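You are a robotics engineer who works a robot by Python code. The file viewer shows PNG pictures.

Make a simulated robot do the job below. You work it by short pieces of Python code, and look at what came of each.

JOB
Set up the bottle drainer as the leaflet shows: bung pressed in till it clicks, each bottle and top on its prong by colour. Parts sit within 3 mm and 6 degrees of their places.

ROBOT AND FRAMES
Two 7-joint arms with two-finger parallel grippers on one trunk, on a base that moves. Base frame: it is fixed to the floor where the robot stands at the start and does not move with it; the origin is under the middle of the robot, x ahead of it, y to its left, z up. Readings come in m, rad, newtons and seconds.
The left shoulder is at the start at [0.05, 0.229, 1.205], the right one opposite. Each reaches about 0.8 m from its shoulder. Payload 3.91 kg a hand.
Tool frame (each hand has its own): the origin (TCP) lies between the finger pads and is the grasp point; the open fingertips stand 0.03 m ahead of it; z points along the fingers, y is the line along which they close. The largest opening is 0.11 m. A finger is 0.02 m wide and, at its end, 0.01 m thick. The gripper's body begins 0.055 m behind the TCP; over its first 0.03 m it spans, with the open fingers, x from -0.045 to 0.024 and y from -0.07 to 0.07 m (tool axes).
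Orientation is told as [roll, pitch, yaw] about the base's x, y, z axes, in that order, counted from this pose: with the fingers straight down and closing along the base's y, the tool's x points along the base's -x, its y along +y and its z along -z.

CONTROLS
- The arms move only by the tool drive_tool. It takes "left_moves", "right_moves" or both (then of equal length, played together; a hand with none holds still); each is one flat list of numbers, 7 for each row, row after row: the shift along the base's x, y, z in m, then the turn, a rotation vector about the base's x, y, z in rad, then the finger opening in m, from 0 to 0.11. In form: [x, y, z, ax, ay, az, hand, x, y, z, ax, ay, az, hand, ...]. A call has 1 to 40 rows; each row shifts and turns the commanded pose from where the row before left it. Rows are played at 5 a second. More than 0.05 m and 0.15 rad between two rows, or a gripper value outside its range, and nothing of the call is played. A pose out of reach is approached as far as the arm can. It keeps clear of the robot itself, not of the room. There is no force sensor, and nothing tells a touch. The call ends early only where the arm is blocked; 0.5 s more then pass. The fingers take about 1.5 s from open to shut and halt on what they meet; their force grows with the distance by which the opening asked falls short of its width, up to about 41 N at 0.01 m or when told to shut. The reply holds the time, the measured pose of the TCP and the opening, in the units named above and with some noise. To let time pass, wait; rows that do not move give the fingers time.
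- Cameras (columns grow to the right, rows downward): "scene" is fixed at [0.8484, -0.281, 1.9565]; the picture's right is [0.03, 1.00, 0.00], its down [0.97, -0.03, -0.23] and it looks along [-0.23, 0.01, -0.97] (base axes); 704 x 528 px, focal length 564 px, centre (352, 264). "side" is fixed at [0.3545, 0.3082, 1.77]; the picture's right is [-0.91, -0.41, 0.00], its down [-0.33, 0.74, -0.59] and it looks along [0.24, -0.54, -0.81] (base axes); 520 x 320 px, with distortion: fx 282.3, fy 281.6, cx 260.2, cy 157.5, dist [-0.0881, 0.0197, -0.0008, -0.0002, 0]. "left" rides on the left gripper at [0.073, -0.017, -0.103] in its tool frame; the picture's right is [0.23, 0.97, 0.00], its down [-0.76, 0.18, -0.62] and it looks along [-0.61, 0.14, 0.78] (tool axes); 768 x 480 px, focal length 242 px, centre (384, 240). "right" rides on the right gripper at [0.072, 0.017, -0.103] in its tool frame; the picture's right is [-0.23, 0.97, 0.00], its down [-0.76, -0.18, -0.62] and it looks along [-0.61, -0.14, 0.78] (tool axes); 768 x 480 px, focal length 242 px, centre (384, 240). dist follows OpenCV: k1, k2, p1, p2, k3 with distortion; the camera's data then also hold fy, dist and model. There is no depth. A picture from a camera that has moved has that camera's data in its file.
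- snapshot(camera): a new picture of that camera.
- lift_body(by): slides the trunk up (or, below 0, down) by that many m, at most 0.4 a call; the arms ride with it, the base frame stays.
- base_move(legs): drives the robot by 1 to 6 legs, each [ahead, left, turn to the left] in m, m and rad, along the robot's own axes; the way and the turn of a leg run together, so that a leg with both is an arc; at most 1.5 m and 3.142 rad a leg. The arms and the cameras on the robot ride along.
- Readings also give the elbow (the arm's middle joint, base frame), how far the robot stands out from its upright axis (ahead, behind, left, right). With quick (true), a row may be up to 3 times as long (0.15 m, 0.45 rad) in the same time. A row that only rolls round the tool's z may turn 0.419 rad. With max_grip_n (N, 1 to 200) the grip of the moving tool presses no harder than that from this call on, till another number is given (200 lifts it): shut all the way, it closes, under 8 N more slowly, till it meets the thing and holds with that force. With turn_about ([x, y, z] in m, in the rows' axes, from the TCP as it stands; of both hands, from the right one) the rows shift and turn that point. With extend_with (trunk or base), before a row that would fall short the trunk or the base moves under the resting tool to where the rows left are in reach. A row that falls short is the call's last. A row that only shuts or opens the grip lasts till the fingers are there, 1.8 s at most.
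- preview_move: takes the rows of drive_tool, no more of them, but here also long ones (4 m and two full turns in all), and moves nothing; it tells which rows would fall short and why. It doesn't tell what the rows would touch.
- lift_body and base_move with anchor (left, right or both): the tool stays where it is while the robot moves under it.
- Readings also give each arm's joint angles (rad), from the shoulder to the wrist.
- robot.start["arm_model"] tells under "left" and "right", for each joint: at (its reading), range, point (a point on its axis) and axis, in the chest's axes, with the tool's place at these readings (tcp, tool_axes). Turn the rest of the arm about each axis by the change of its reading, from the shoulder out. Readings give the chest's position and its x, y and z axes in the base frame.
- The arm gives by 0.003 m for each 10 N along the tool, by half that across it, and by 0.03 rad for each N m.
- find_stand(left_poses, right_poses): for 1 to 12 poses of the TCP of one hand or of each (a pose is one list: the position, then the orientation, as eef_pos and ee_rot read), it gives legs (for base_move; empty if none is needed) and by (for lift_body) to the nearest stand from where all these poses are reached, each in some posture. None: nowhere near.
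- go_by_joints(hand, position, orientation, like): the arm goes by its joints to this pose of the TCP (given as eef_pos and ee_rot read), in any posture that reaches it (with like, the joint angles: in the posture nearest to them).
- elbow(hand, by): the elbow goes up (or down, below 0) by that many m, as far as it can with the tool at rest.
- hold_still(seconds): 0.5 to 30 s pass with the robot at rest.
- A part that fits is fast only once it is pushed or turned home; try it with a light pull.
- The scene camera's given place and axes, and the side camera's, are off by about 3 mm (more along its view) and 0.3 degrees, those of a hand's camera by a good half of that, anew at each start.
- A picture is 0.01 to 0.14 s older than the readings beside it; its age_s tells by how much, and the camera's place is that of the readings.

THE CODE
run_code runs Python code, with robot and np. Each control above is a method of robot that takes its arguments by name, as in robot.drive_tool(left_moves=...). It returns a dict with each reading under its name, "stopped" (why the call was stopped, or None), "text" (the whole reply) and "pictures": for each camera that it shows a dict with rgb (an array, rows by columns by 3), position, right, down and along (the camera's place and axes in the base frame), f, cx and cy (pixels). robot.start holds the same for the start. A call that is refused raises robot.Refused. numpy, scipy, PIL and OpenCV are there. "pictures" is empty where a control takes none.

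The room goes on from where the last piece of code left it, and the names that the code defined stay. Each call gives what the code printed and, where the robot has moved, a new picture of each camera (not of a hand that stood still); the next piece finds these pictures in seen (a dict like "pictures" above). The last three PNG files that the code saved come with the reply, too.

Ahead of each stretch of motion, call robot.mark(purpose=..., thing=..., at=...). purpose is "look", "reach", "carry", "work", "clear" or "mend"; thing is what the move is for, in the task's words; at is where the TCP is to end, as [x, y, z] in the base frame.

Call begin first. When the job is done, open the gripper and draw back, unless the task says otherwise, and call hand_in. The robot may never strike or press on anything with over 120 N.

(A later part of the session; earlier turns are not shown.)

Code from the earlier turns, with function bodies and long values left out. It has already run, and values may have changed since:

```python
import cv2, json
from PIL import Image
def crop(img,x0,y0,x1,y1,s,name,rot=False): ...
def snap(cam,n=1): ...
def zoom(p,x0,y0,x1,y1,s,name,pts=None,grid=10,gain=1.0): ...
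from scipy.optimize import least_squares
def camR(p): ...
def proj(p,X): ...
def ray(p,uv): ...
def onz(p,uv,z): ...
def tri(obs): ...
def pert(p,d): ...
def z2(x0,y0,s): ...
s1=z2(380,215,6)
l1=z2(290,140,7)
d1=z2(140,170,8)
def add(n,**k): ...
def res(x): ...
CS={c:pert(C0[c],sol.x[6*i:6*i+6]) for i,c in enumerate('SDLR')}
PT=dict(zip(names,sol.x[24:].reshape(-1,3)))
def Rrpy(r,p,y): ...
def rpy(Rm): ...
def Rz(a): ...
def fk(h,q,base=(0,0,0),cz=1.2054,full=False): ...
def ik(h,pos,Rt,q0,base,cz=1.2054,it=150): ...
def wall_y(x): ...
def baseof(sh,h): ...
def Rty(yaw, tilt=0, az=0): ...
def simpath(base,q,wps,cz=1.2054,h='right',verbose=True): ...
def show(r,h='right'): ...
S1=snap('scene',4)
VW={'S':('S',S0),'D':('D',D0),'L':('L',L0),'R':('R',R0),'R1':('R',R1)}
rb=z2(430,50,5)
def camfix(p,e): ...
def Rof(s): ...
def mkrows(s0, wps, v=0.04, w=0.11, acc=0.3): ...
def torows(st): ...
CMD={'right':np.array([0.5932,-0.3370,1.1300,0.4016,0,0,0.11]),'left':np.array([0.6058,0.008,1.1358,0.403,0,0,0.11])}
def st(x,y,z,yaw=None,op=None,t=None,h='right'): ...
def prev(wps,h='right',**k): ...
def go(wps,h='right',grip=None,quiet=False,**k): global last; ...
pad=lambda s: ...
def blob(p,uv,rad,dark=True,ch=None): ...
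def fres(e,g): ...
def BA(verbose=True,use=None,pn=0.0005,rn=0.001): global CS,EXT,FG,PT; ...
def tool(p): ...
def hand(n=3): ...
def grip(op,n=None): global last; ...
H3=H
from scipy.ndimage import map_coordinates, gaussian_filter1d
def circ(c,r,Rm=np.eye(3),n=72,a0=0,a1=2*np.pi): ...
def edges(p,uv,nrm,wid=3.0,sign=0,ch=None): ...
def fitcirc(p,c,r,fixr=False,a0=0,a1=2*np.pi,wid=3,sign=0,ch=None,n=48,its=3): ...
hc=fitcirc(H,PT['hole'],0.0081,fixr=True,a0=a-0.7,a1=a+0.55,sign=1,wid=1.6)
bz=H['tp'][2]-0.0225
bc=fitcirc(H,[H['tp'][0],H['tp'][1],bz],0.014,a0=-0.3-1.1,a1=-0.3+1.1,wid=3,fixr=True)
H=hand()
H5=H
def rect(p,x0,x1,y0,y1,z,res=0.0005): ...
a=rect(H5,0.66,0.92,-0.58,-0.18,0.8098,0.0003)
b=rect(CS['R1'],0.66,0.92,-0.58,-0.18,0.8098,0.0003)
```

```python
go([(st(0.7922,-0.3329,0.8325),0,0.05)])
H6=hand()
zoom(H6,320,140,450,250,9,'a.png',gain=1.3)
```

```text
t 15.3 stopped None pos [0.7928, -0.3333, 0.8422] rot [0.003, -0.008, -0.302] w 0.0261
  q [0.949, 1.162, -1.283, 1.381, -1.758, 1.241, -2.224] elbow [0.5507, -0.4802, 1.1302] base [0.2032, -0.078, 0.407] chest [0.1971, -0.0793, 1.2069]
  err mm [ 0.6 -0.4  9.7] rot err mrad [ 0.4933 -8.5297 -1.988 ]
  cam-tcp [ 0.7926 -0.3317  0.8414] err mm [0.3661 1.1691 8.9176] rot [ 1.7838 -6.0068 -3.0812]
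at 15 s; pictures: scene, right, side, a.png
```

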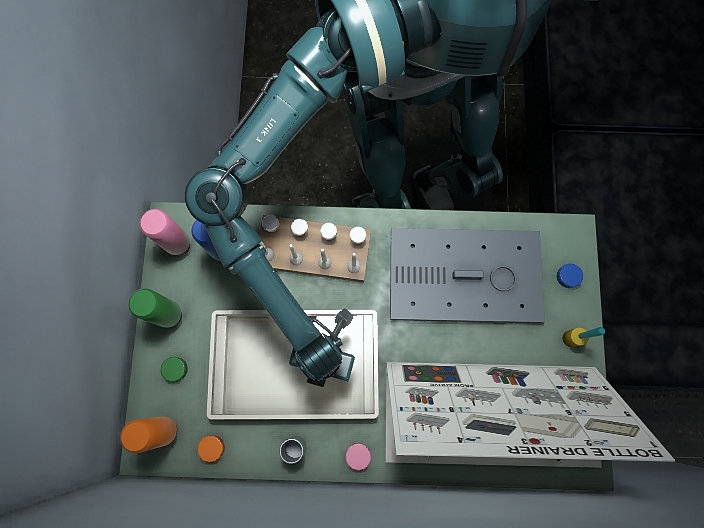

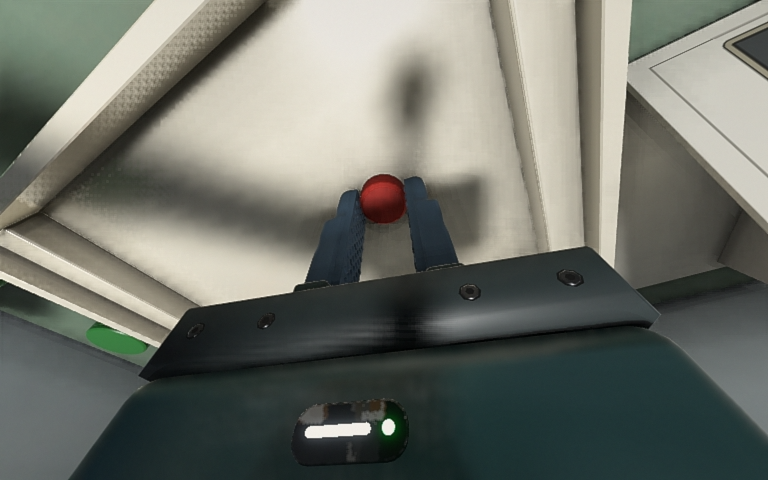

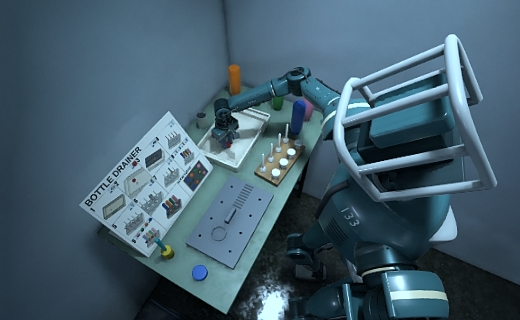

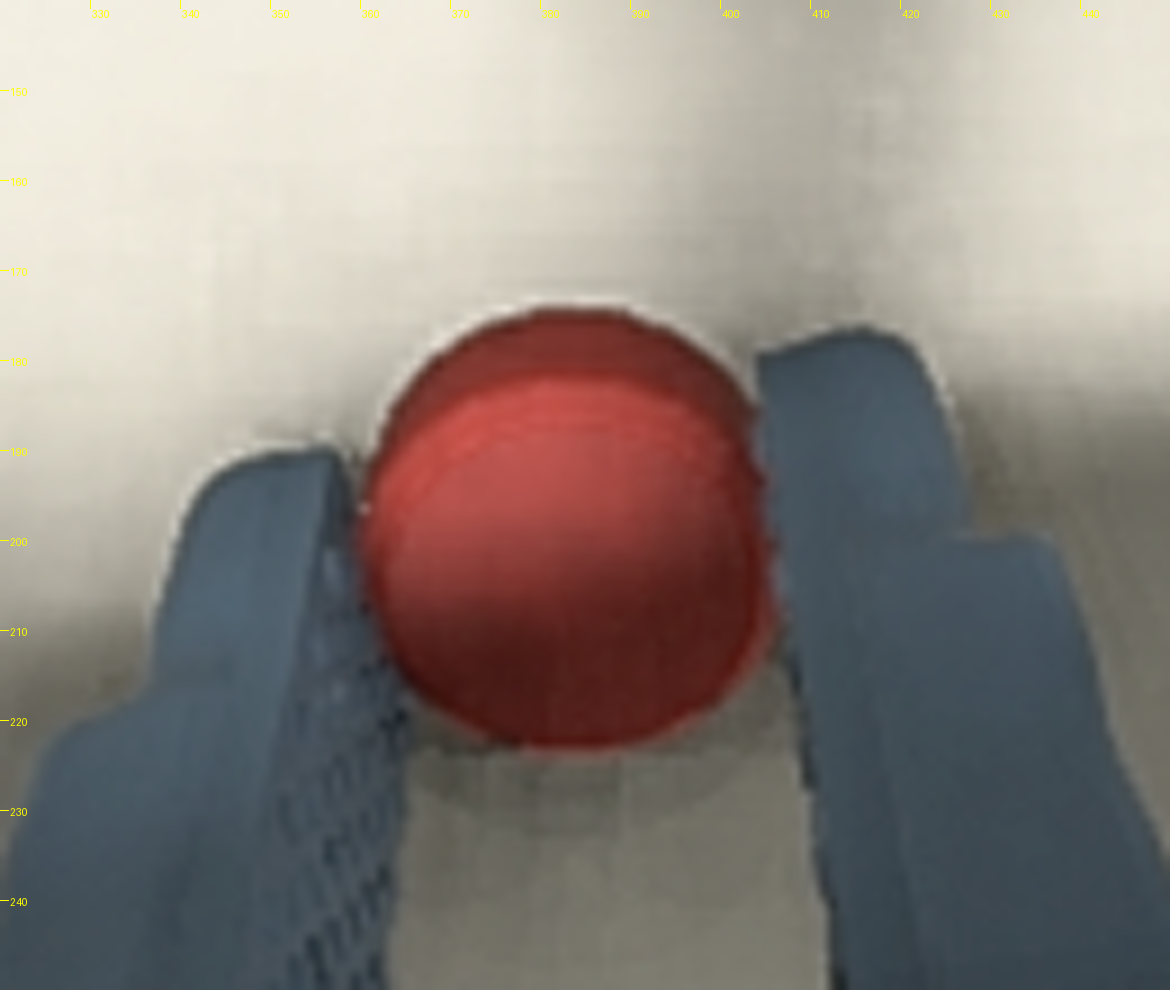

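```python
robot.mark(purpose='work',thing='bung',at=[0.793,-0.332,0.847])
go([(st(0.7922,-0.3329,0.8418),0,0.12)],grip=1.5)
H7=hand()
go([(st(0.7922,-0.3329,0.8465),0,0.06)])
H8=hand(); S2=snap('scene',3)
zoom(np.hstack([H7['rgb'][140:250,320:450],H8['rgb'][140:250,320:450]]),0,0,260,110,6,'a.png',gain=1.3)
d=np.abs(S2['f32']-S1['f32']).mean(2); Image.fromarray(np.clip(d[290:440,190:400]*4,0,255).astype(np.uint8)).resize((840,600)).save('b.png')
```

```text
t 16.2 stopped None pos [0.7917, -0.3327, 0.8397] rot [-0.001, -0.002, -0.299] w 0.0274
  q [0.951, 1.166, -1.283, 1.386, -1.756, 1.246, -2.225] elbow [0.5492, -0.48, 1.1296] base [0.2032, -0.0779, 0.407] chest [0.1981, -0.0796, 1.2052]
  err mm [-0.5  0.2 -2.1] rot err mrad [-1.5456 -1.6159  0.999 ]
  cam-tcp [ 0.7927 -0.3321  0.8396] err mm [ 0.4885  0.8061 -2.2043] rot [ 0.1754 -1.6017  1.6615]
t 17.1 stopped None pos [0.7926, -0.3323, 0.8445] rot [-0.001, 0.001, -0.3] w 0.028
  q [0.956, 1.169, -1.279, 1.393, -1.752, 1.257, -2.225] elbow [0.5483, -0.4781, 1.1305] base [0.2032, -0.078, 0.407] chest [0.1981, -0.0797, 1.2055]
  err mm [ 0.4  0.6 -2. ] rot err mrad [-0.6598  1.2509  0.0005]
  cam-tcp [ 0.7932 -0.3331  0.8448] err mm [ 0.957  -0.1565 -1.6605] rot [0.4444 0.6882 1.8141]
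at 17 s; pictures: scene, right, side, a.png, b.png
```

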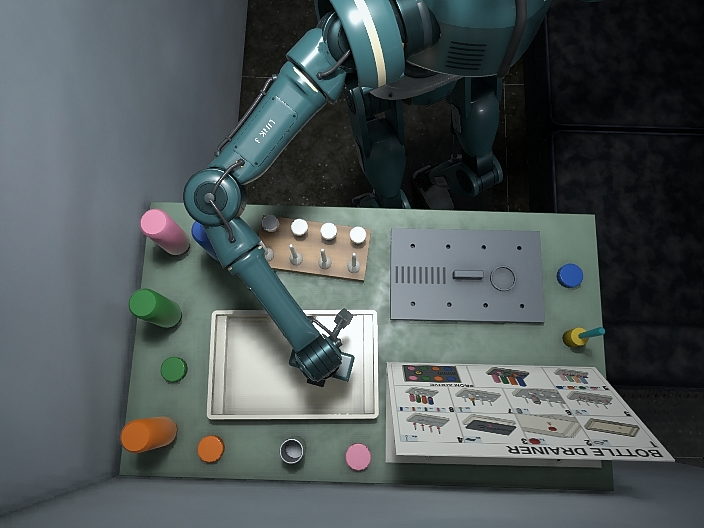

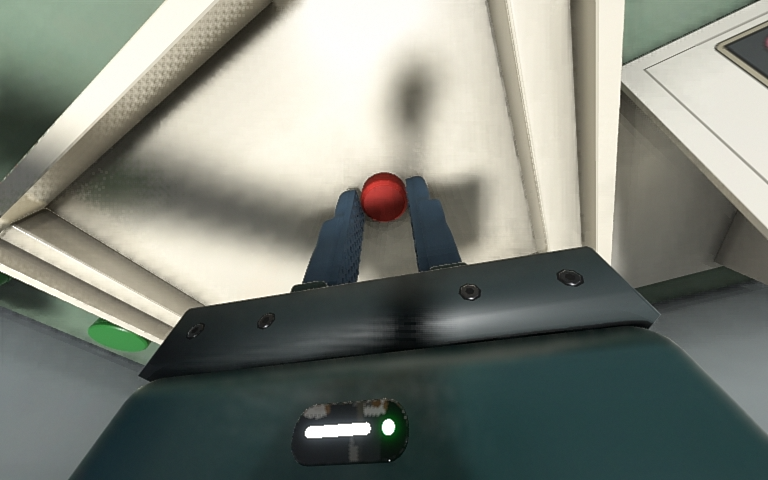

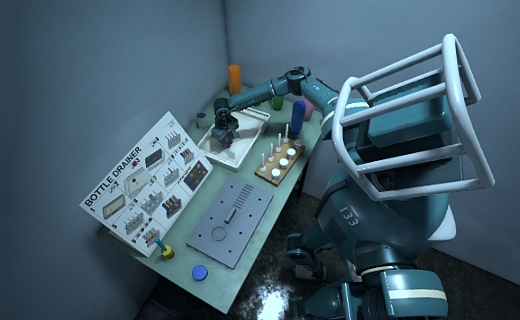

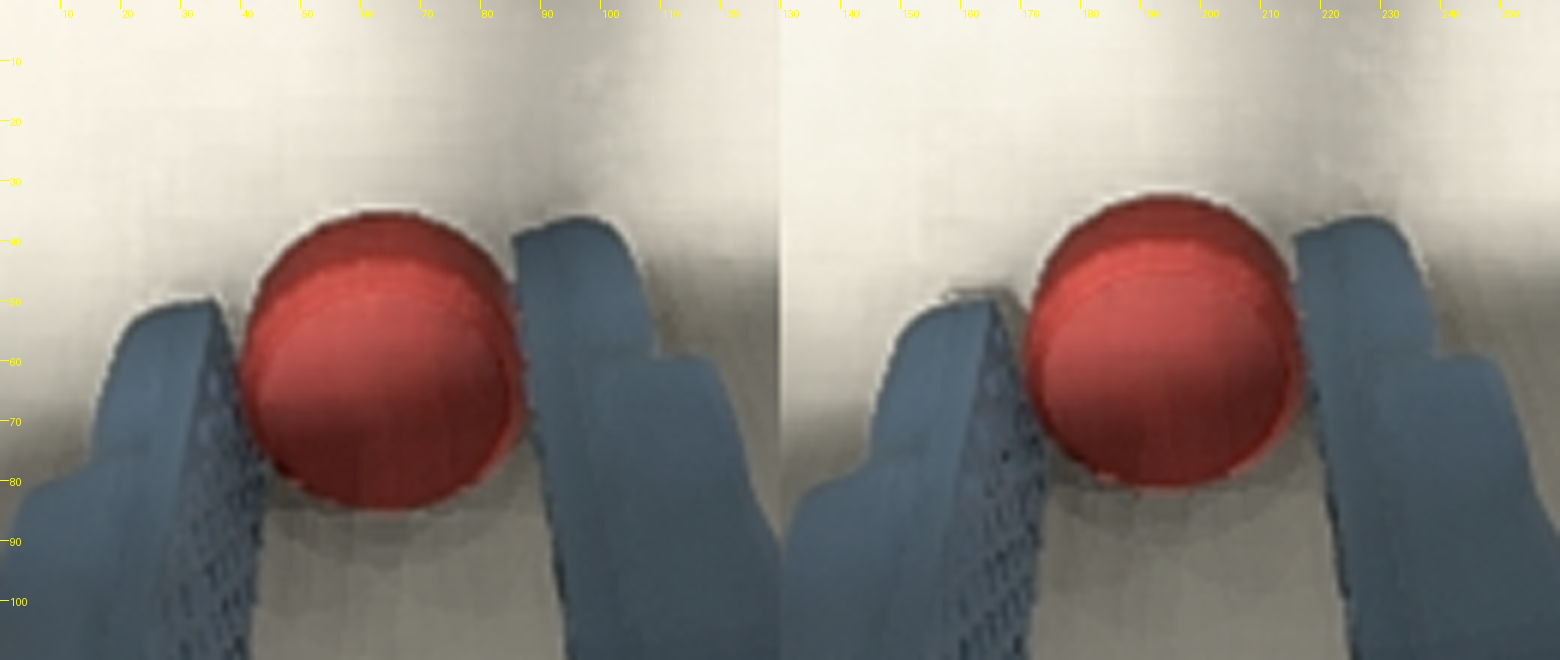

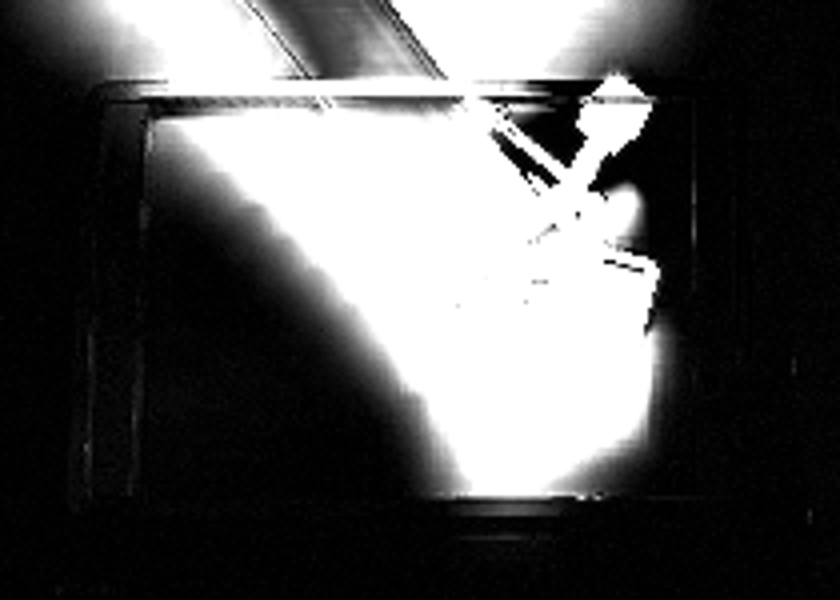

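```python
def seg_edges(p,A,B,n=24,wid=2.0,sign=0,nd=None):
    t=np.linspace(0,1,n)[:,None]; X=A+(B-A)*t; uv=proj(p,X); ta=proj(p,X+(B-A)*1e-3)-uv
    nr=np.c_[ta[:,1],-ta[:,0]]; nr/=np.linalg.norm(nr,axis=1)[:,None]
    if nd is not None: nr*=np.sign(((proj(p,X+np.array(nd)*1e-4)-uv)*nr).sum(1))[:,None]
    e,sc=edges(p,uv,nr,wid,sign); return e,sc
def linedist(p,A,B,e):
    a,b=proj(p,np.array([A,B])); n=np.array([b[1]-a[1],a[0]-b[0]]); n/=np.linalg.norm(n); return (e-a)@n
def T2(c,yaw,u,v,z): return np.array([c[0],c[1],0])+Rz(yaw)@np.array([u,v,z])
# tray outer rim
def trayline(x,k,f0=-0.85,f1=0.85):
    cx,cy,yaw,a,b,z=x[:6]
    if k in('n','f'): s=-1 if k=='n' else 1; return T2((cx,cy),yaw,s*a,f0*b,z),T2((cx,cy),yaw,s*a,f1*b,z),(s,0,0)
    s=-1 if k=='r' else 1; return T2((cx,cy),yaw,f0*a,s*b,z),T2((cx,cy),yaw,f1*a,s*b,z),(0,s,0)
x=np.array([0.7943,-0.3922,-0.027,0.1045,0.165,0.8405])
spec=[('S',k,-.85,.85) for k in 'nflr']+[('R1','n',-.85,.85),('R1','l',-.85,.6),('R1','r',-.85,.4),('R1','f',-.3,.85)]
for it in range(3):
    E=[seg_edges(CS[v],*trayline(x,k,a,b)[:2],wid=2.5 if it==0 else 1.5,sign=-1,nd=trayline(x,k)[2])[0] for v,k,a,b in spec]
    s=least_squares(lambda x:np.concatenate([linedist(CS[v],*trayline(x,k)[:2],e) for (v,k,a,b),e in zip(spec,E)]),x,loss='cauchy',f_scale=0.3,x_scale=0.001); x=s.x
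print('tray outer',x,np.median(np.abs(s.fun)),s.fun.reshape(len(spec),-1).mean(1)); TRAY=x.copy()
print('hole in tray frame',Rz(-x[2])@(PT['hole']-[x[0],x[1],0]))
hs=np.array([PT['h%d'%i] for i in range(8)]); pc=hs.mean(0); d=(hs[[3,7]]-hs[[0,4]]).mean(0); pyaw=-np.arctan2(d[0],d[1]); print('plate',pc,pyaw); print((hs-pc)@Rz(pyaw))
x=np.array([pc[0],pc[1],pyaw,0.095,0.154,0.8222])
spec=[('S',k,-.85,.85) for k in 'nflr']+[('R1','n',-.85,.85),('R1','l',-.85,.85),('R1','r',-.85,.85),('R2','f',-.85,.85),('R2','l',.5,.9)]
for it in range(3):
    E=[seg_edges(CS[v],*trayline(x,k,a,b)[:2],wid=1.5)[0] for v,k,a,b in spec]
    s=least_squares(lambda x:np.r_[np.concatenate([linedist(CS[v],*trayline(x,k)[:2],e) for (v,k,a,b),e in zip(spec,E)]),(x[5]-0.8222)*1e4],x,loss='cauchy',f_scale=0.3,x_scale=0.001); x=s.x
print('plate outline',x,np.median(np.abs(s.fun)),s.fun[:-1].reshape(len(spec),-1).mean(1)); PL0=x.copy()
def boxpts(c,yaw,a,b,z,n=40):
    t=np.linspace(-1,1,n); return np.array([T2(c,yaw,u,v,z) for u,v in [(s*a,k*b) for s in(-1,1) for k in t]+[(k*a,s*b) for s in(-1,1) for k in t]])
zoom(H6,0,0,768,340,2,'a.png',grid=50,pts=proj(H6,np.r_[boxpts(TRAY[:2],TRAY[2],*TRAY[3:6]),boxpts(TRAY[:2],TRAY[2],PL0[3],PL0[4],TRAY[5])]))
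zoom(CS['R1'],225,125,465,300,6,'b.png',pts=proj(CS['R1'],np.r_[boxpts(TRAY[:2],TRAY[2],*TRAY[3:6]),boxpts(TRAY[:2],TRAY[2],PL0[3],PL0[4],TRAY[5])]))
print('handle',tri([(CS['S'],s1(447,332)),(CS['L'],l1(539,598)),(CS['R1'],rb(592,545))]),tri([(CS['S'],s1(622,335)),(CS['L'],l1(733,641)),(CS['D'],d1(697,415))]),onz(CS['S'],s1(447,372),0.844))
```

```text
tray outer [ 0.7917 -0.3919 -0.0281  0.1048  0.1646  0.8409] 0.09693189061557683 [-0.0696  0.0207 -0.0056  0.0991  0.0969  0.0036 -0.0679 -0.0551]
hole in tray frame [-0.0005  0.0596  0.8098]
plate [ 0.6234 -0.0372  0.8222] -0.05116023125349574
[[-0.0609 -0.1107 -0.0001]
 [-0.0608 -0.037  -0.0001]
 [-0.0608  0.037   0.    ]
 [-0.0609  0.1107  0.0001]
 [ 0.0609 -0.1107 -0.0002]
 [ 0.0609 -0.0368 -0.0002]
 [ 0.0607  0.0368  0.0003]
 [ 0.0609  0.1107  0.0002]]
plate outline [ 0.6214 -0.0371 -0.0536  0.0957  0.1554  0.8222] 0.2669562323466579 [ 0.2923  0.4292  0.0538 -0.1588  0.008   0.2148 -0.0465 -0.5599 -0.2371]
handle [ 0.616  -0.0657  0.8454] [ 0.6197 -0.0074  0.8436] [ 0.6301 -0.0666  0.844 ]
at 17 s; pictures: a.png, b.png
```

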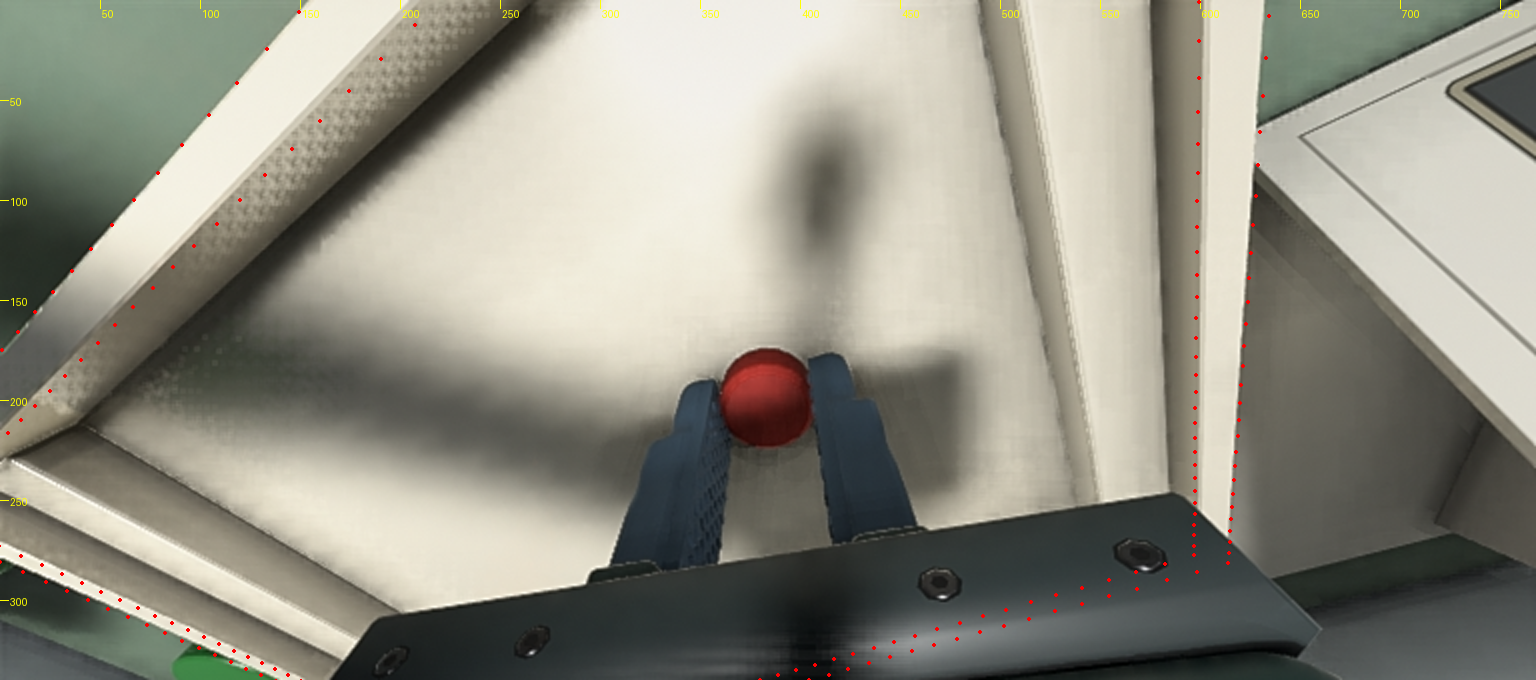

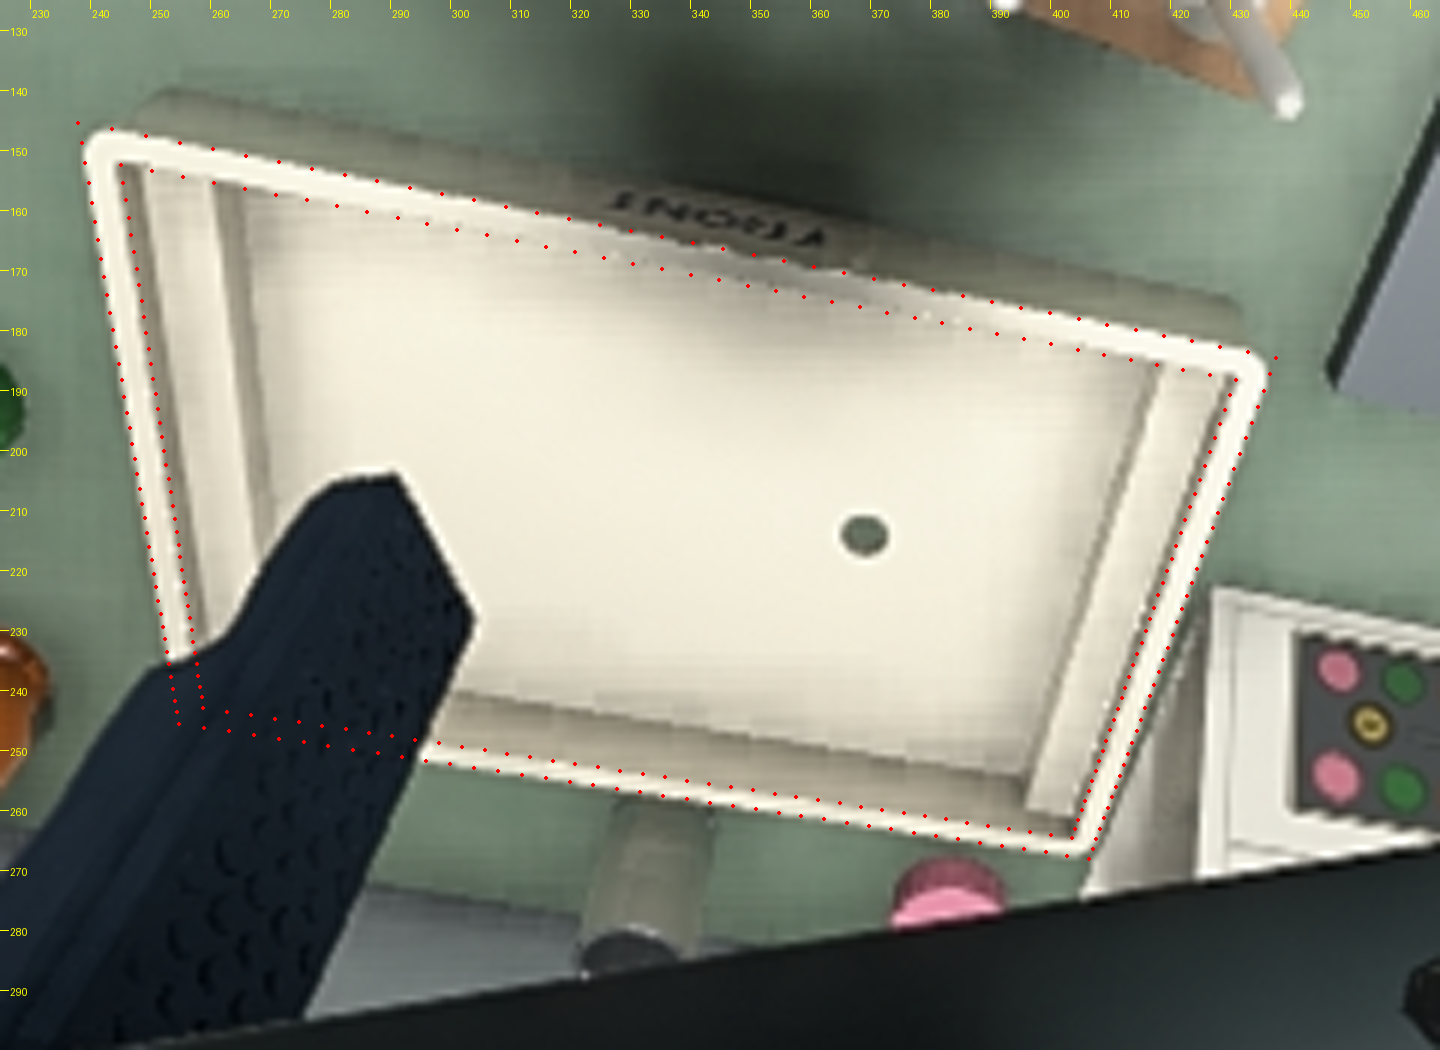

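```python
py=-np.pi/2+pyaw
w1=[(st(0.7922,-0.3329,0.852,op=0.04),0.003,0.6),(st(0.7922,-0.3329,0.92,op=0.04),0.04,0.8),(st(0.6245,-0.0372,0.94,py,op=0.04),0.04,1),(st(0.6245,-0.0372,0.885,py,op=0.04),0,0.6)]
robot.mark(purpose='reach',thing='plate',at=[0.6245,-0.0372,0.856])
go(w1,grip=200)
HP=hand(); S3=snap('scene',4); S3=camfix(S3,EXT['S'])
zoom(HP,0,0,768,340,2,'a.png',grid=50,pts=proj(HP,np.r_[boxpts(PL0[:2],pyaw,*PL0[3:6]),hs,boxpts((0.6245,-0.0372),pyaw,0.007,0.03,0.844,10)]))
zoom(S3,305,345,345,385,14,'b.png',pts=proj(S3,circ([*PT['hole'][:2],0.8195],0.014,n=24)))
```

```text
t 21.9 stopped None pos [0.6246, -0.037, 0.8846] rot [0.002, 0.002, -1.623] w 0.0392
  q [1.026, 0.634, -1.323, 1.868, -2.009, 1.607, 0.054] elbow [0.6066, -0.3378, 1.0719] base [0.2032, -0.078, 0.407] chest [0.1985, -0.0803, 1.2032]
  err mm [ 0.1  0.2 -0.4] rot err mrad [ 1.894  -2.1006 -1.0454]
  cam-tcp [ 0.6258 -0.0367  0.8863] err mm [1.3078 0.4754 1.31  ] rot [ 0.9586 -1.066  -0.6051]
at 22 s; pictures: scene, right, side, a.png, b.png
```

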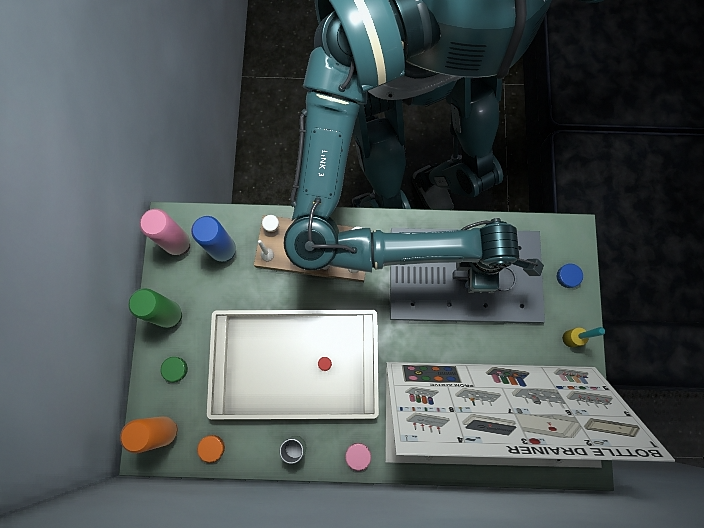

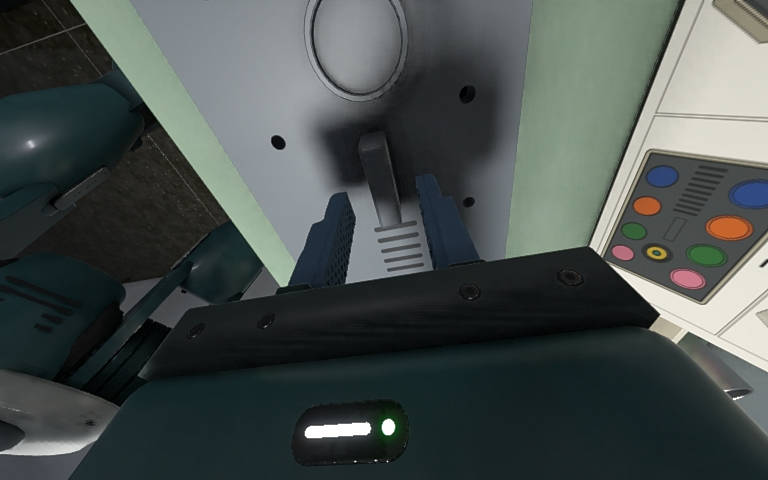

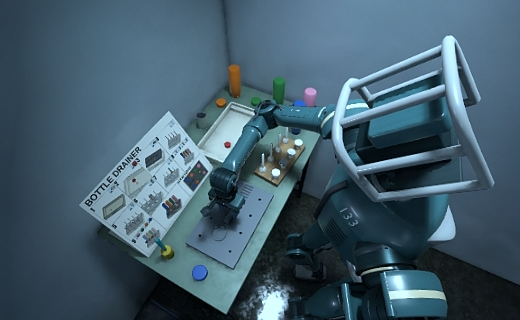

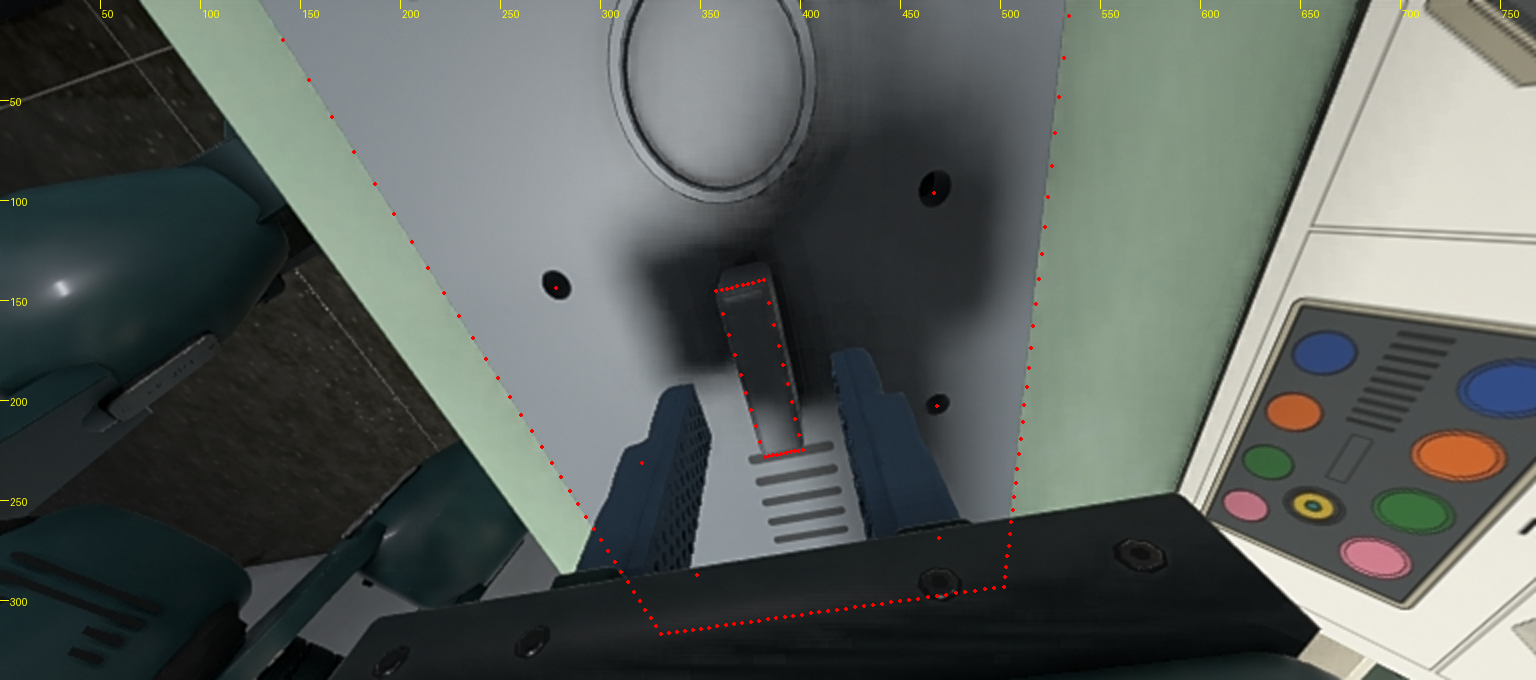

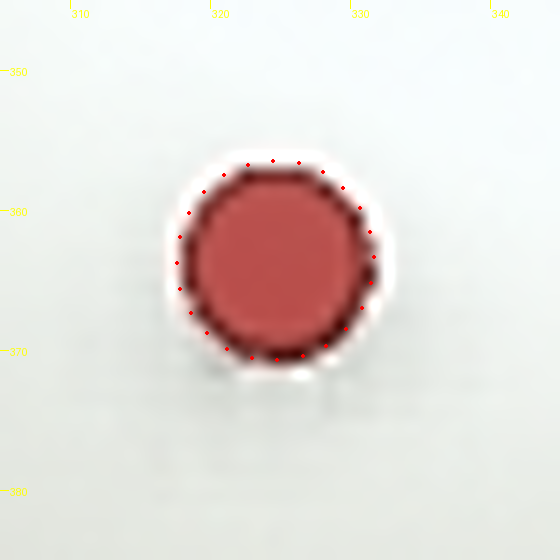

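```python
VW['R3']=('R',HP['raw'])
for n in ['h2','h6','h5']:
    c,r,m,_=fitcirc(HP,PT[n],0.005,sign=1,wid=4); print(n,c-PT[n],r,m); add(n,R3=tuple(proj(HP,c)[0]))
VW['R2c']=('R',H3['raw'])
for n in ['h5','h6']:
    c,r,m,_=fitcirc(H3,PT[n],0.005,sign=1,wid=4); print(n,c-PT[n],r,m); add(n,R2c=tuple(proj(H3,c)[0]))
BA(use=['h0','h3','h4','h7','hole','m0','m3','t0','t3'],pn=0.0006,rn=0.0009)
hs=np.array([PT['h%d'%i] for i in range(8)]); pc=hs.mean(0); d=(hs[[3,7]]-hs[[0,4]]).mean(0); pyaw=-np.arctan2(d[0],d[1]); print('plate',pc,pyaw); print((hs-pc)@Rz(pyaw))
x=np.array([0.6214,-0.0371,pyaw,0.095,0.155,pc[2]])
for v,k,a,b in [('R1','n',-.85,.85),('R3','n',-.4,.3),('R3','f',-.4,.4),('R2','f',-.85,.85),('R2c','f',-.7,.85),('R1','l',-.85,.85),('R1','r',-.85,.85),('R2','l',.6,.95),('S','l',-.8,.8),('S','r',-.8,.8)]:
    e,_=seg_edges(CS[v],*trayline(x,k,a,b)[:2],wid=2.0); q=(onz(CS[v],e,pc[2])-pc)@Rz(pyaw); j=0 if k in 'nf' else 1
    print(v,k,np.median(q[:,j]),np.polyfit(q[:,1-j],q[:,j],1)[0])
zoom(CS['R3'],290,0,430,110,8,'a.png',gain=1.2)
for z in (0.825,0.827,0.829):
    c0=onz(CS['R3'],(357,42),z)
    print(z,[ (np.round((c-pc)@Rz(pyaw),4),round(r,4),round(m,2)) for c,r,m,_ in [fitcirc(CS[v],c0,0.0265,wid=3,a0=aa,a1=bb,sign=sg) for v,aa,bb,sg in [('R3',2.6,6.5,0),('R1',0,6.28,0),('S',0,6.28,0)]]])
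```

```text
h2 [0.0006 0.0006 0.    ] 0.004590606431957146 0.044386814678046366
h6 [0.0003 0.0008 0.    ] 0.004640914039744136 0.0412351134471728
h5 [0.0002 0.0006 0.    ] 0.004503499934014654 0.07620930466355852
h5 [0.0006 0.0005 0.    ] 0.0046387379978332565 0.04222280043886467
h6 [0.0009 0.0008 0.    ] 0.004767251479324982 0.051448406640683314
[[-1.7178  2.0963 -2.3593 -4.0412  1.9606 -3.8116]
 [ 0.2654 -1.3415 -0.5477  2.3155 -0.0901  0.9005]
 [ 0.9598  0.6133  1.3103  1.4823 -0.217   0.8881]
 [-0.0635 -0.4756  5.0633 -3.0586  0.5188 -2.3525]] [ 9.4813  0.7709 29.1407]
[[ 0.131   0.1573 -0.0767  0.004   0.1589 -0.0883]
 [-0.0926 -0.25   -0.2964 -0.3812  0.4522 -0.4901]
 [-0.1087  0.7189  0.3909  0.864  -0.465  -0.1688]
 [ 0.3672  0.0436 -0.0966 -0.2201 -0.0814  0.5569]
 [ 0.0205 -0.1925  0.0857 -0.0457  0.0092 -0.0317]
 [-0.4222 -0.2887 -0.1131 -0.0064  0.1013  0.2962]] ['L', 'R', 'R1', 'R2', 'R3', 'R2c'] rms 0.5629258484379935
h0 [ 0.5573 -0.1444  0.8217] maxres 0.12
h3 [0.5687 0.0769 0.8218] maxres 0.15
h4 [ 0.6789 -0.1507  0.8217] maxres 0.20
h7 [0.6903 0.0706 0.822 ] maxres 0.11
m0 [ 0.5102 -0.4354  0.8589] maxres 0.15
m3 [ 0.5401 -0.2581  0.859 ] maxres 0.27
t0 [ 0.569  -0.4451  0.9329] maxres 0.35
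t3 [ 0.599  -0.2684  0.9329] maxres 0.05
hole [ 0.7932 -0.3323  0.8095] maxres 0.19
plate [ 0.6238 -0.0369  0.8218] -0.05144698525903714
[[-0.0609 -0.1108 -0.    ]
 [-0.0608 -0.0371 -0.0001]
 [-0.0608  0.0369  0.    ]
 [-0.0609  0.1108  0.0001]
 [ 0.0609 -0.1108 -0.0001]
 [ 0.0608 -0.0368  0.    ]
 [ 0.0609  0.0369 -0.0001]
 [ 0.0609  0.1108  0.0003]]
R1 n -0.09773227177938562 -0.00023561726341124814
R3 n -0.09866069006513833 0.0018198510746797686
R3 f 0.09262185867897701 -0.0011684413542539138
R2 f 0.09252667168563 -0.0011722817418147906
R2c f 0.09231803734794534 0.0004634375790143282
R1 l 0.15596174006670172 0.0009062578984005434
R1 r -0.15552662198219203 -0.0009556545422088099
R2 l 0.15535060350786645 0.03487219291617514
S l 0.15571940616202753 -0.010299067540342443
S r -0.15532362095145028 -0.01309625786209942
0.825 [(array([0.0047, 0.0738, 0.0032]), np.float64(0.0262), np.float64(0.04)), (array([0.0059, 0.0752, 0.0032]), np.float64(0.0248), np.float64(0.42)), (array([0.0052, 0.074 , 0.0032]), np.float64(0.0246), np.float64(0.35))]
0.827 [(array([0.0049, 0.0738, 0.0052]), np.float64(0.0258), np.float64(0.04)), (array([0.0055, 0.0733, 0.0052]), np.float64(0.0247), np.float64(0.41)), (array([0.0056, 0.0734, 0.0052]), np.float64(0.0246), np.float64(0.35))]
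0.829 [(array([0.0051, 0.0737, 0.0072]), np.float64(0.0255), np.float64(0.04)), (array([0.005 , 0.0713, 0.0072]), np.float64(0.0245), np.float64(0.42)), (array([0.006 , 0.0729, 0.0072]), np.float64(0.0245), np.float64(0.38))]
at 22 s; pictures: a.png
```

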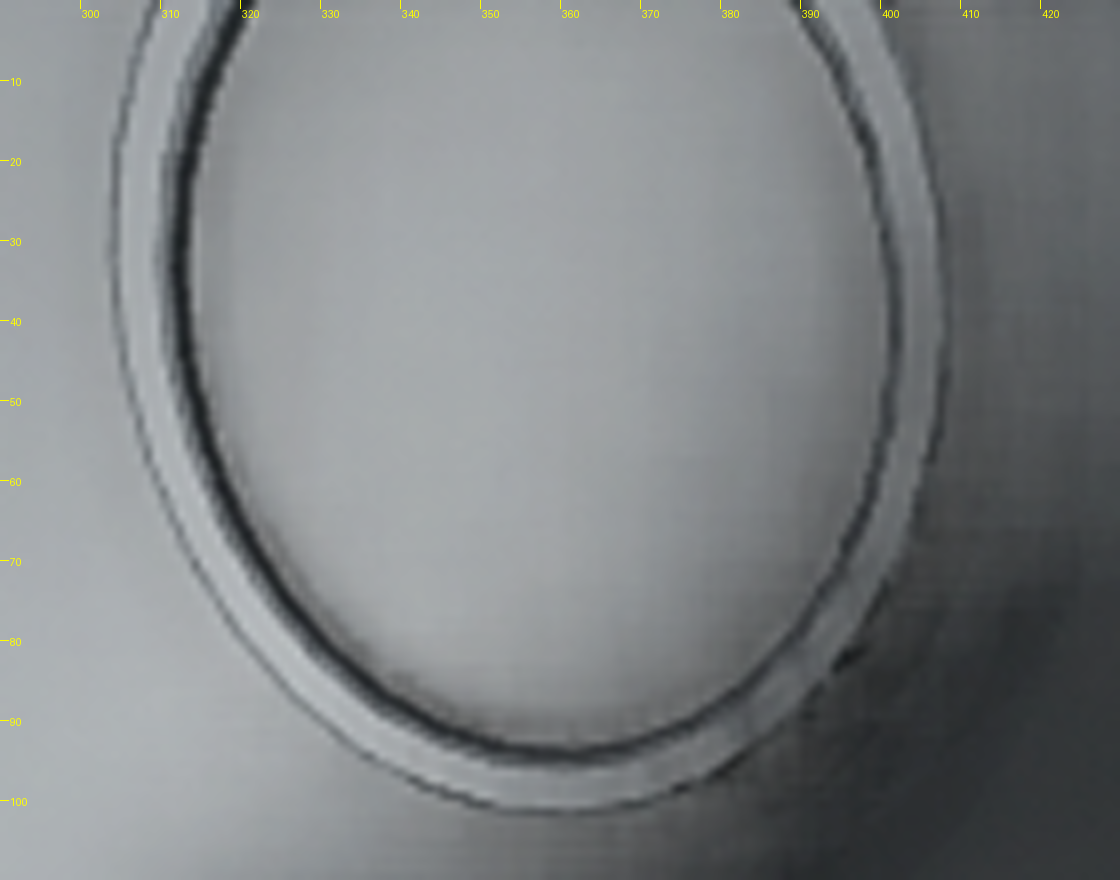

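```python
go([(st(0.6245,-0.0372,0.8545,op=0.03),0,0.4)])
grip(0.0)
HG=hand()
for n in ['h2','h6']:
    c,r,m,_=fitcirc(HG,PT[n],0.0046,sign=1,wid=4); print(n,c-PT[n],r,m,HG['tR'].T@(c-HG['tp']))
fy=-0.028-1.5*np.pi
wc=[(st(0.6245,-0.0372,1.015),0.04,0.7),(st(0.665,-0.22,1.02,py-1.75),0.1,1),(st(0.7882,-0.3918,1.015,fy),0.035,1),(st(0.7882,-0.3918,0.905,fy),0,0.5)]
s=mkrows(CMD['right'],wc,w=0.13); print(len(s))
obst=[(PT[k][:2],0.005,0.935) for k in ['t0','t1','t2','t3']]+[(PT[k][:2],0.029,0.972) for k in ['bP','bB','bG','bO']]+[(PT['brushtip'][:2],0.018,0.952),(PT['cup'][:2],0.023,0.88)]+[(PT['m%d'%i][:2],0.017,0.86) for i in range(4)]
for q in s:
    B=boxpts(q[:2],q[3]-py+pyaw,0.099,0.156,q[2]-0.05); zb=q[2]-0.05
    dmin=min([np.hypot(max(0,np.linalg.norm(B[:,:2]-c,axis=1).min()-r),max(0,zb-z)) for c,r,z in obst])
    xl=0.803+0.052*B[:,1]+0.59*(zb-0.808); dl=np.hypot(np.maximum(xl-B[:,0],0),np.maximum(-0.22-B[:,1],0)).min()
    print(np.round(q[:4],3),'%.3f %.3f'%(dmin,dl),end=' | ')
prev(wc,w=0.13)
```

```text
t 23.4 stopped None pos [0.6253, -0.0363, 0.8553] rot [0.0, 0.002, -1.623] w 0.03
  q [0.981, 0.621, -1.354, 1.82, -2.061, 1.548, 0.035] elbow [0.602, -0.3355, 1.0622] base [0.2032, -0.078, 0.407] chest [0.1985, -0.0803, 1.2032]
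  err mm [0.8 0.9 0.8] rot err mrad [ 1.9973 -0.1033 -1.0434]
t 23.9 stopped None pos [0.6252, -0.0363, 0.8553] rot [0.0, 0.002, -1.623] w 0.0158
  q [0.981, 0.621, -1.354, 1.819, -2.061, 1.546, 0.035] elbow [0.602, -0.3355, 1.0622] base [0.2032, -0.078, 0.407] chest [0.1985, -0.0803, 1.2032]
  cam-tcp [ 0.6254 -0.0366  0.8545] err mm [0.8773 0.5651 0.0231] rot [ 0.8623 -0.7619 -0.592 ]
h2 [0.0013 0.0001 0.    ] 0.004541222299780935 0.03275145333531647 [ 0.0367 -0.061   0.0327]
h6 [0.0004 0.0002 0.    ] 0.004634244197679462 0.028863353372511006 [0.0367 0.0596 0.0329]
36
[ 0.624 -0.037  0.854 -1.622] 0.043 0.075 | [ 0.624 -0.037  0.863 -1.622] 0.043 0.080 | [ 0.624 -0.037  0.882 -1.622] 0.043 0.092 | [ 0.624 -0.037  0.91  -1.622] 0.043 0.108 | [ 0.624 -0.037  0.938 -1.622] 0.043 0.125 | [ 0.624 -0.037  0.966 -1.622] 0.043 0.141 | [ 0.625 -0.041  0.996 -1.659] 0.048 0.152 | [ 0.628 -0.054  1.011 -1.786] 0.060 0.139 | [ 0.631 -0.068  1.015 -1.916] 0.049 0.121 | [ 0.634 -0.082  1.016 -2.046] 0.038 0.103 | [ 0.637 -0.095  1.017 -2.176] 0.032 0.088 | [ 0.64  -0.109  1.017 -2.306] 0.032 0.075 | [ 0.643 -0.122  1.017 -2.436] 0.034 0.066 | [ 0.646 -0.136  1.018 -2.566] 0.034 0.059 | [ 0.65  -0.15   1.018 -2.695] 0.034 0.055 | [ 0.654 -0.163  1.018 -2.825] 0.035 0.054 | [ 0.659 -0.177  1.018 -2.955] 0.037 0.059 | [ 0.664 -0.192  1.019 -3.085] 0.040 0.064 | [ 0.67  -0.206  1.019 -3.215] 0.041 0.059 | [ 0.676 -0.221  1.019 -3.345] 0.038 0.041 | [ 0.683 -0.236  1.019 -3.475] 0.036 0.025 | [ 0.691 -0.251  1.019 -3.604] 0.035 0.016 | [ 0.7   -0.266  1.018 -3.734] 0.035 0.042 | [ 0.71  -0.282  1.018 -3.864] 0.035 0.062 | [ 0.721 -0.298  1.018 -3.994] 0.036 0.075 | [ 0.733 -0.314  1.017 -4.124] 0.033 0.079 | [ 0.744 -0.331  1.017 -4.254] 0.032 0.075 | [ 0.756 -0.347  1.016 -4.384] 0.037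 0.063 | [ 0.768 -0.363  1.016 -4.513] 0.053 0.043 | [ 0.779 -0.38   1.011 -4.643] 0.073 0.015 | [ 0.788 -0.391  0.991 -4.734] 0.071 0.017 | [ 0.788 -0.392  0.97  -4.74 ] 0.058 0.018 | [ 0.788 -0.392  0.95  -4.74 ] 0.046 0.017 | [ 0.788 -0.392  0.93  -4.74 ] 0.042 0.017 | [ 0.788 -0.392  0.912 -4.74 ] 0.042 0.017 | [ 0.788 -0.392  0.905 -4.74 ] 0.042 0.017 | 35 rows: every row is in reach
at 24 s; pictures: scene, right, side
```

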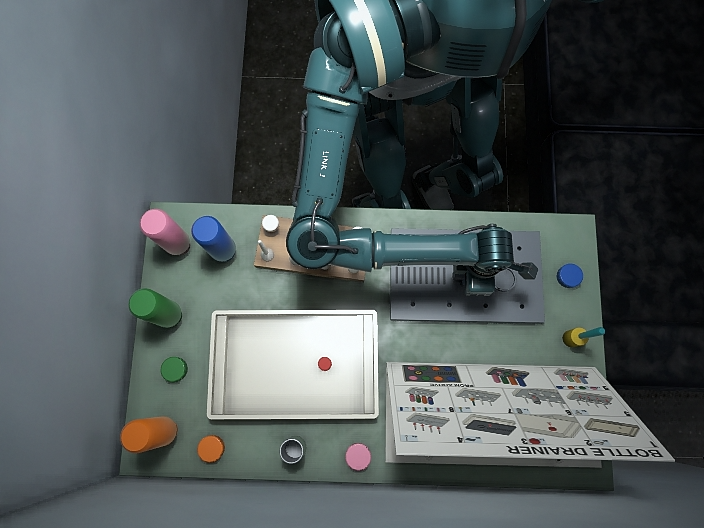

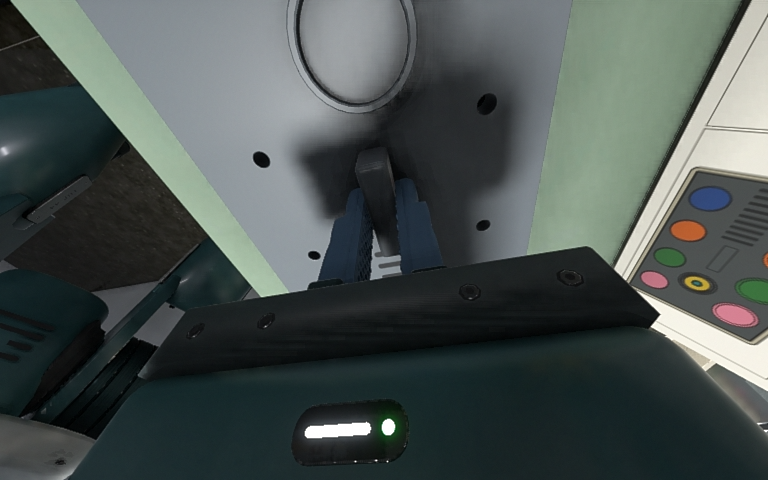

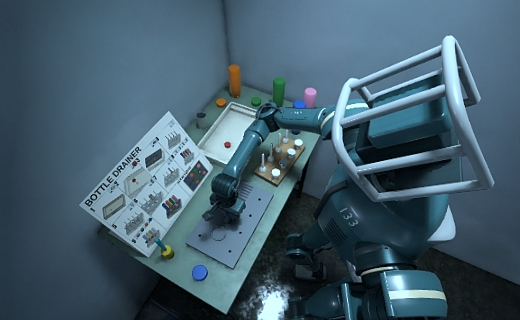

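```python
wc=[(st(0.6245,-0.0372,1.03),0.04,0.7),(st(0.64,-0.25,1.035,py-1.8),0.1,1),(st(0.775,-0.403,1.03,fy),0.035,1),(st(0.7882,-0.3922,0.93,fy),0.02,0.6),(st(0.7882,-0.3922,0.900,fy),0,0.4)]
robot.mark(purpose='carry',thing='plate',at=[0.788,-0.392,0.879])
go(wc,w=0.13)
HT=hand(); S4=camfix(snap('scene',4),EXT['S'])
zoom(HT,0,0,768,340,2,'a.png',grid=50,pts=proj(HT,boxpts(TRAY[:2],TRAY[2],*TRAY[3:6])))
zoom(S4,195,285,395,435,7,'b.png')
```

```text
t 31.6 stopped None pos [0.7878, -0.3921, 0.9007] rot [-0.002, -0.001, 1.546] w 0.0157
  q [0.949, 1.339, -1.178, 1.45, -1.682, 1.339, 2.094] elbow [0.5219, -0.5141, 1.1614] base [0.2032, -0.078, 0.407] chest [0.1995, -0.0797, 1.2067]
  err mm [-0.4  0.1  0.7] rot err mrad [ 0.9469 -2.0257  3.2027]
  cam-tcp [ 0.788  -0.3936  0.9   ] err mm [-0.1657 -1.4166  0.0468] rot [ 0.0668 -2.2153  4.2531]
at 32 s; pictures: scene, right, side, a.png, b.png
```

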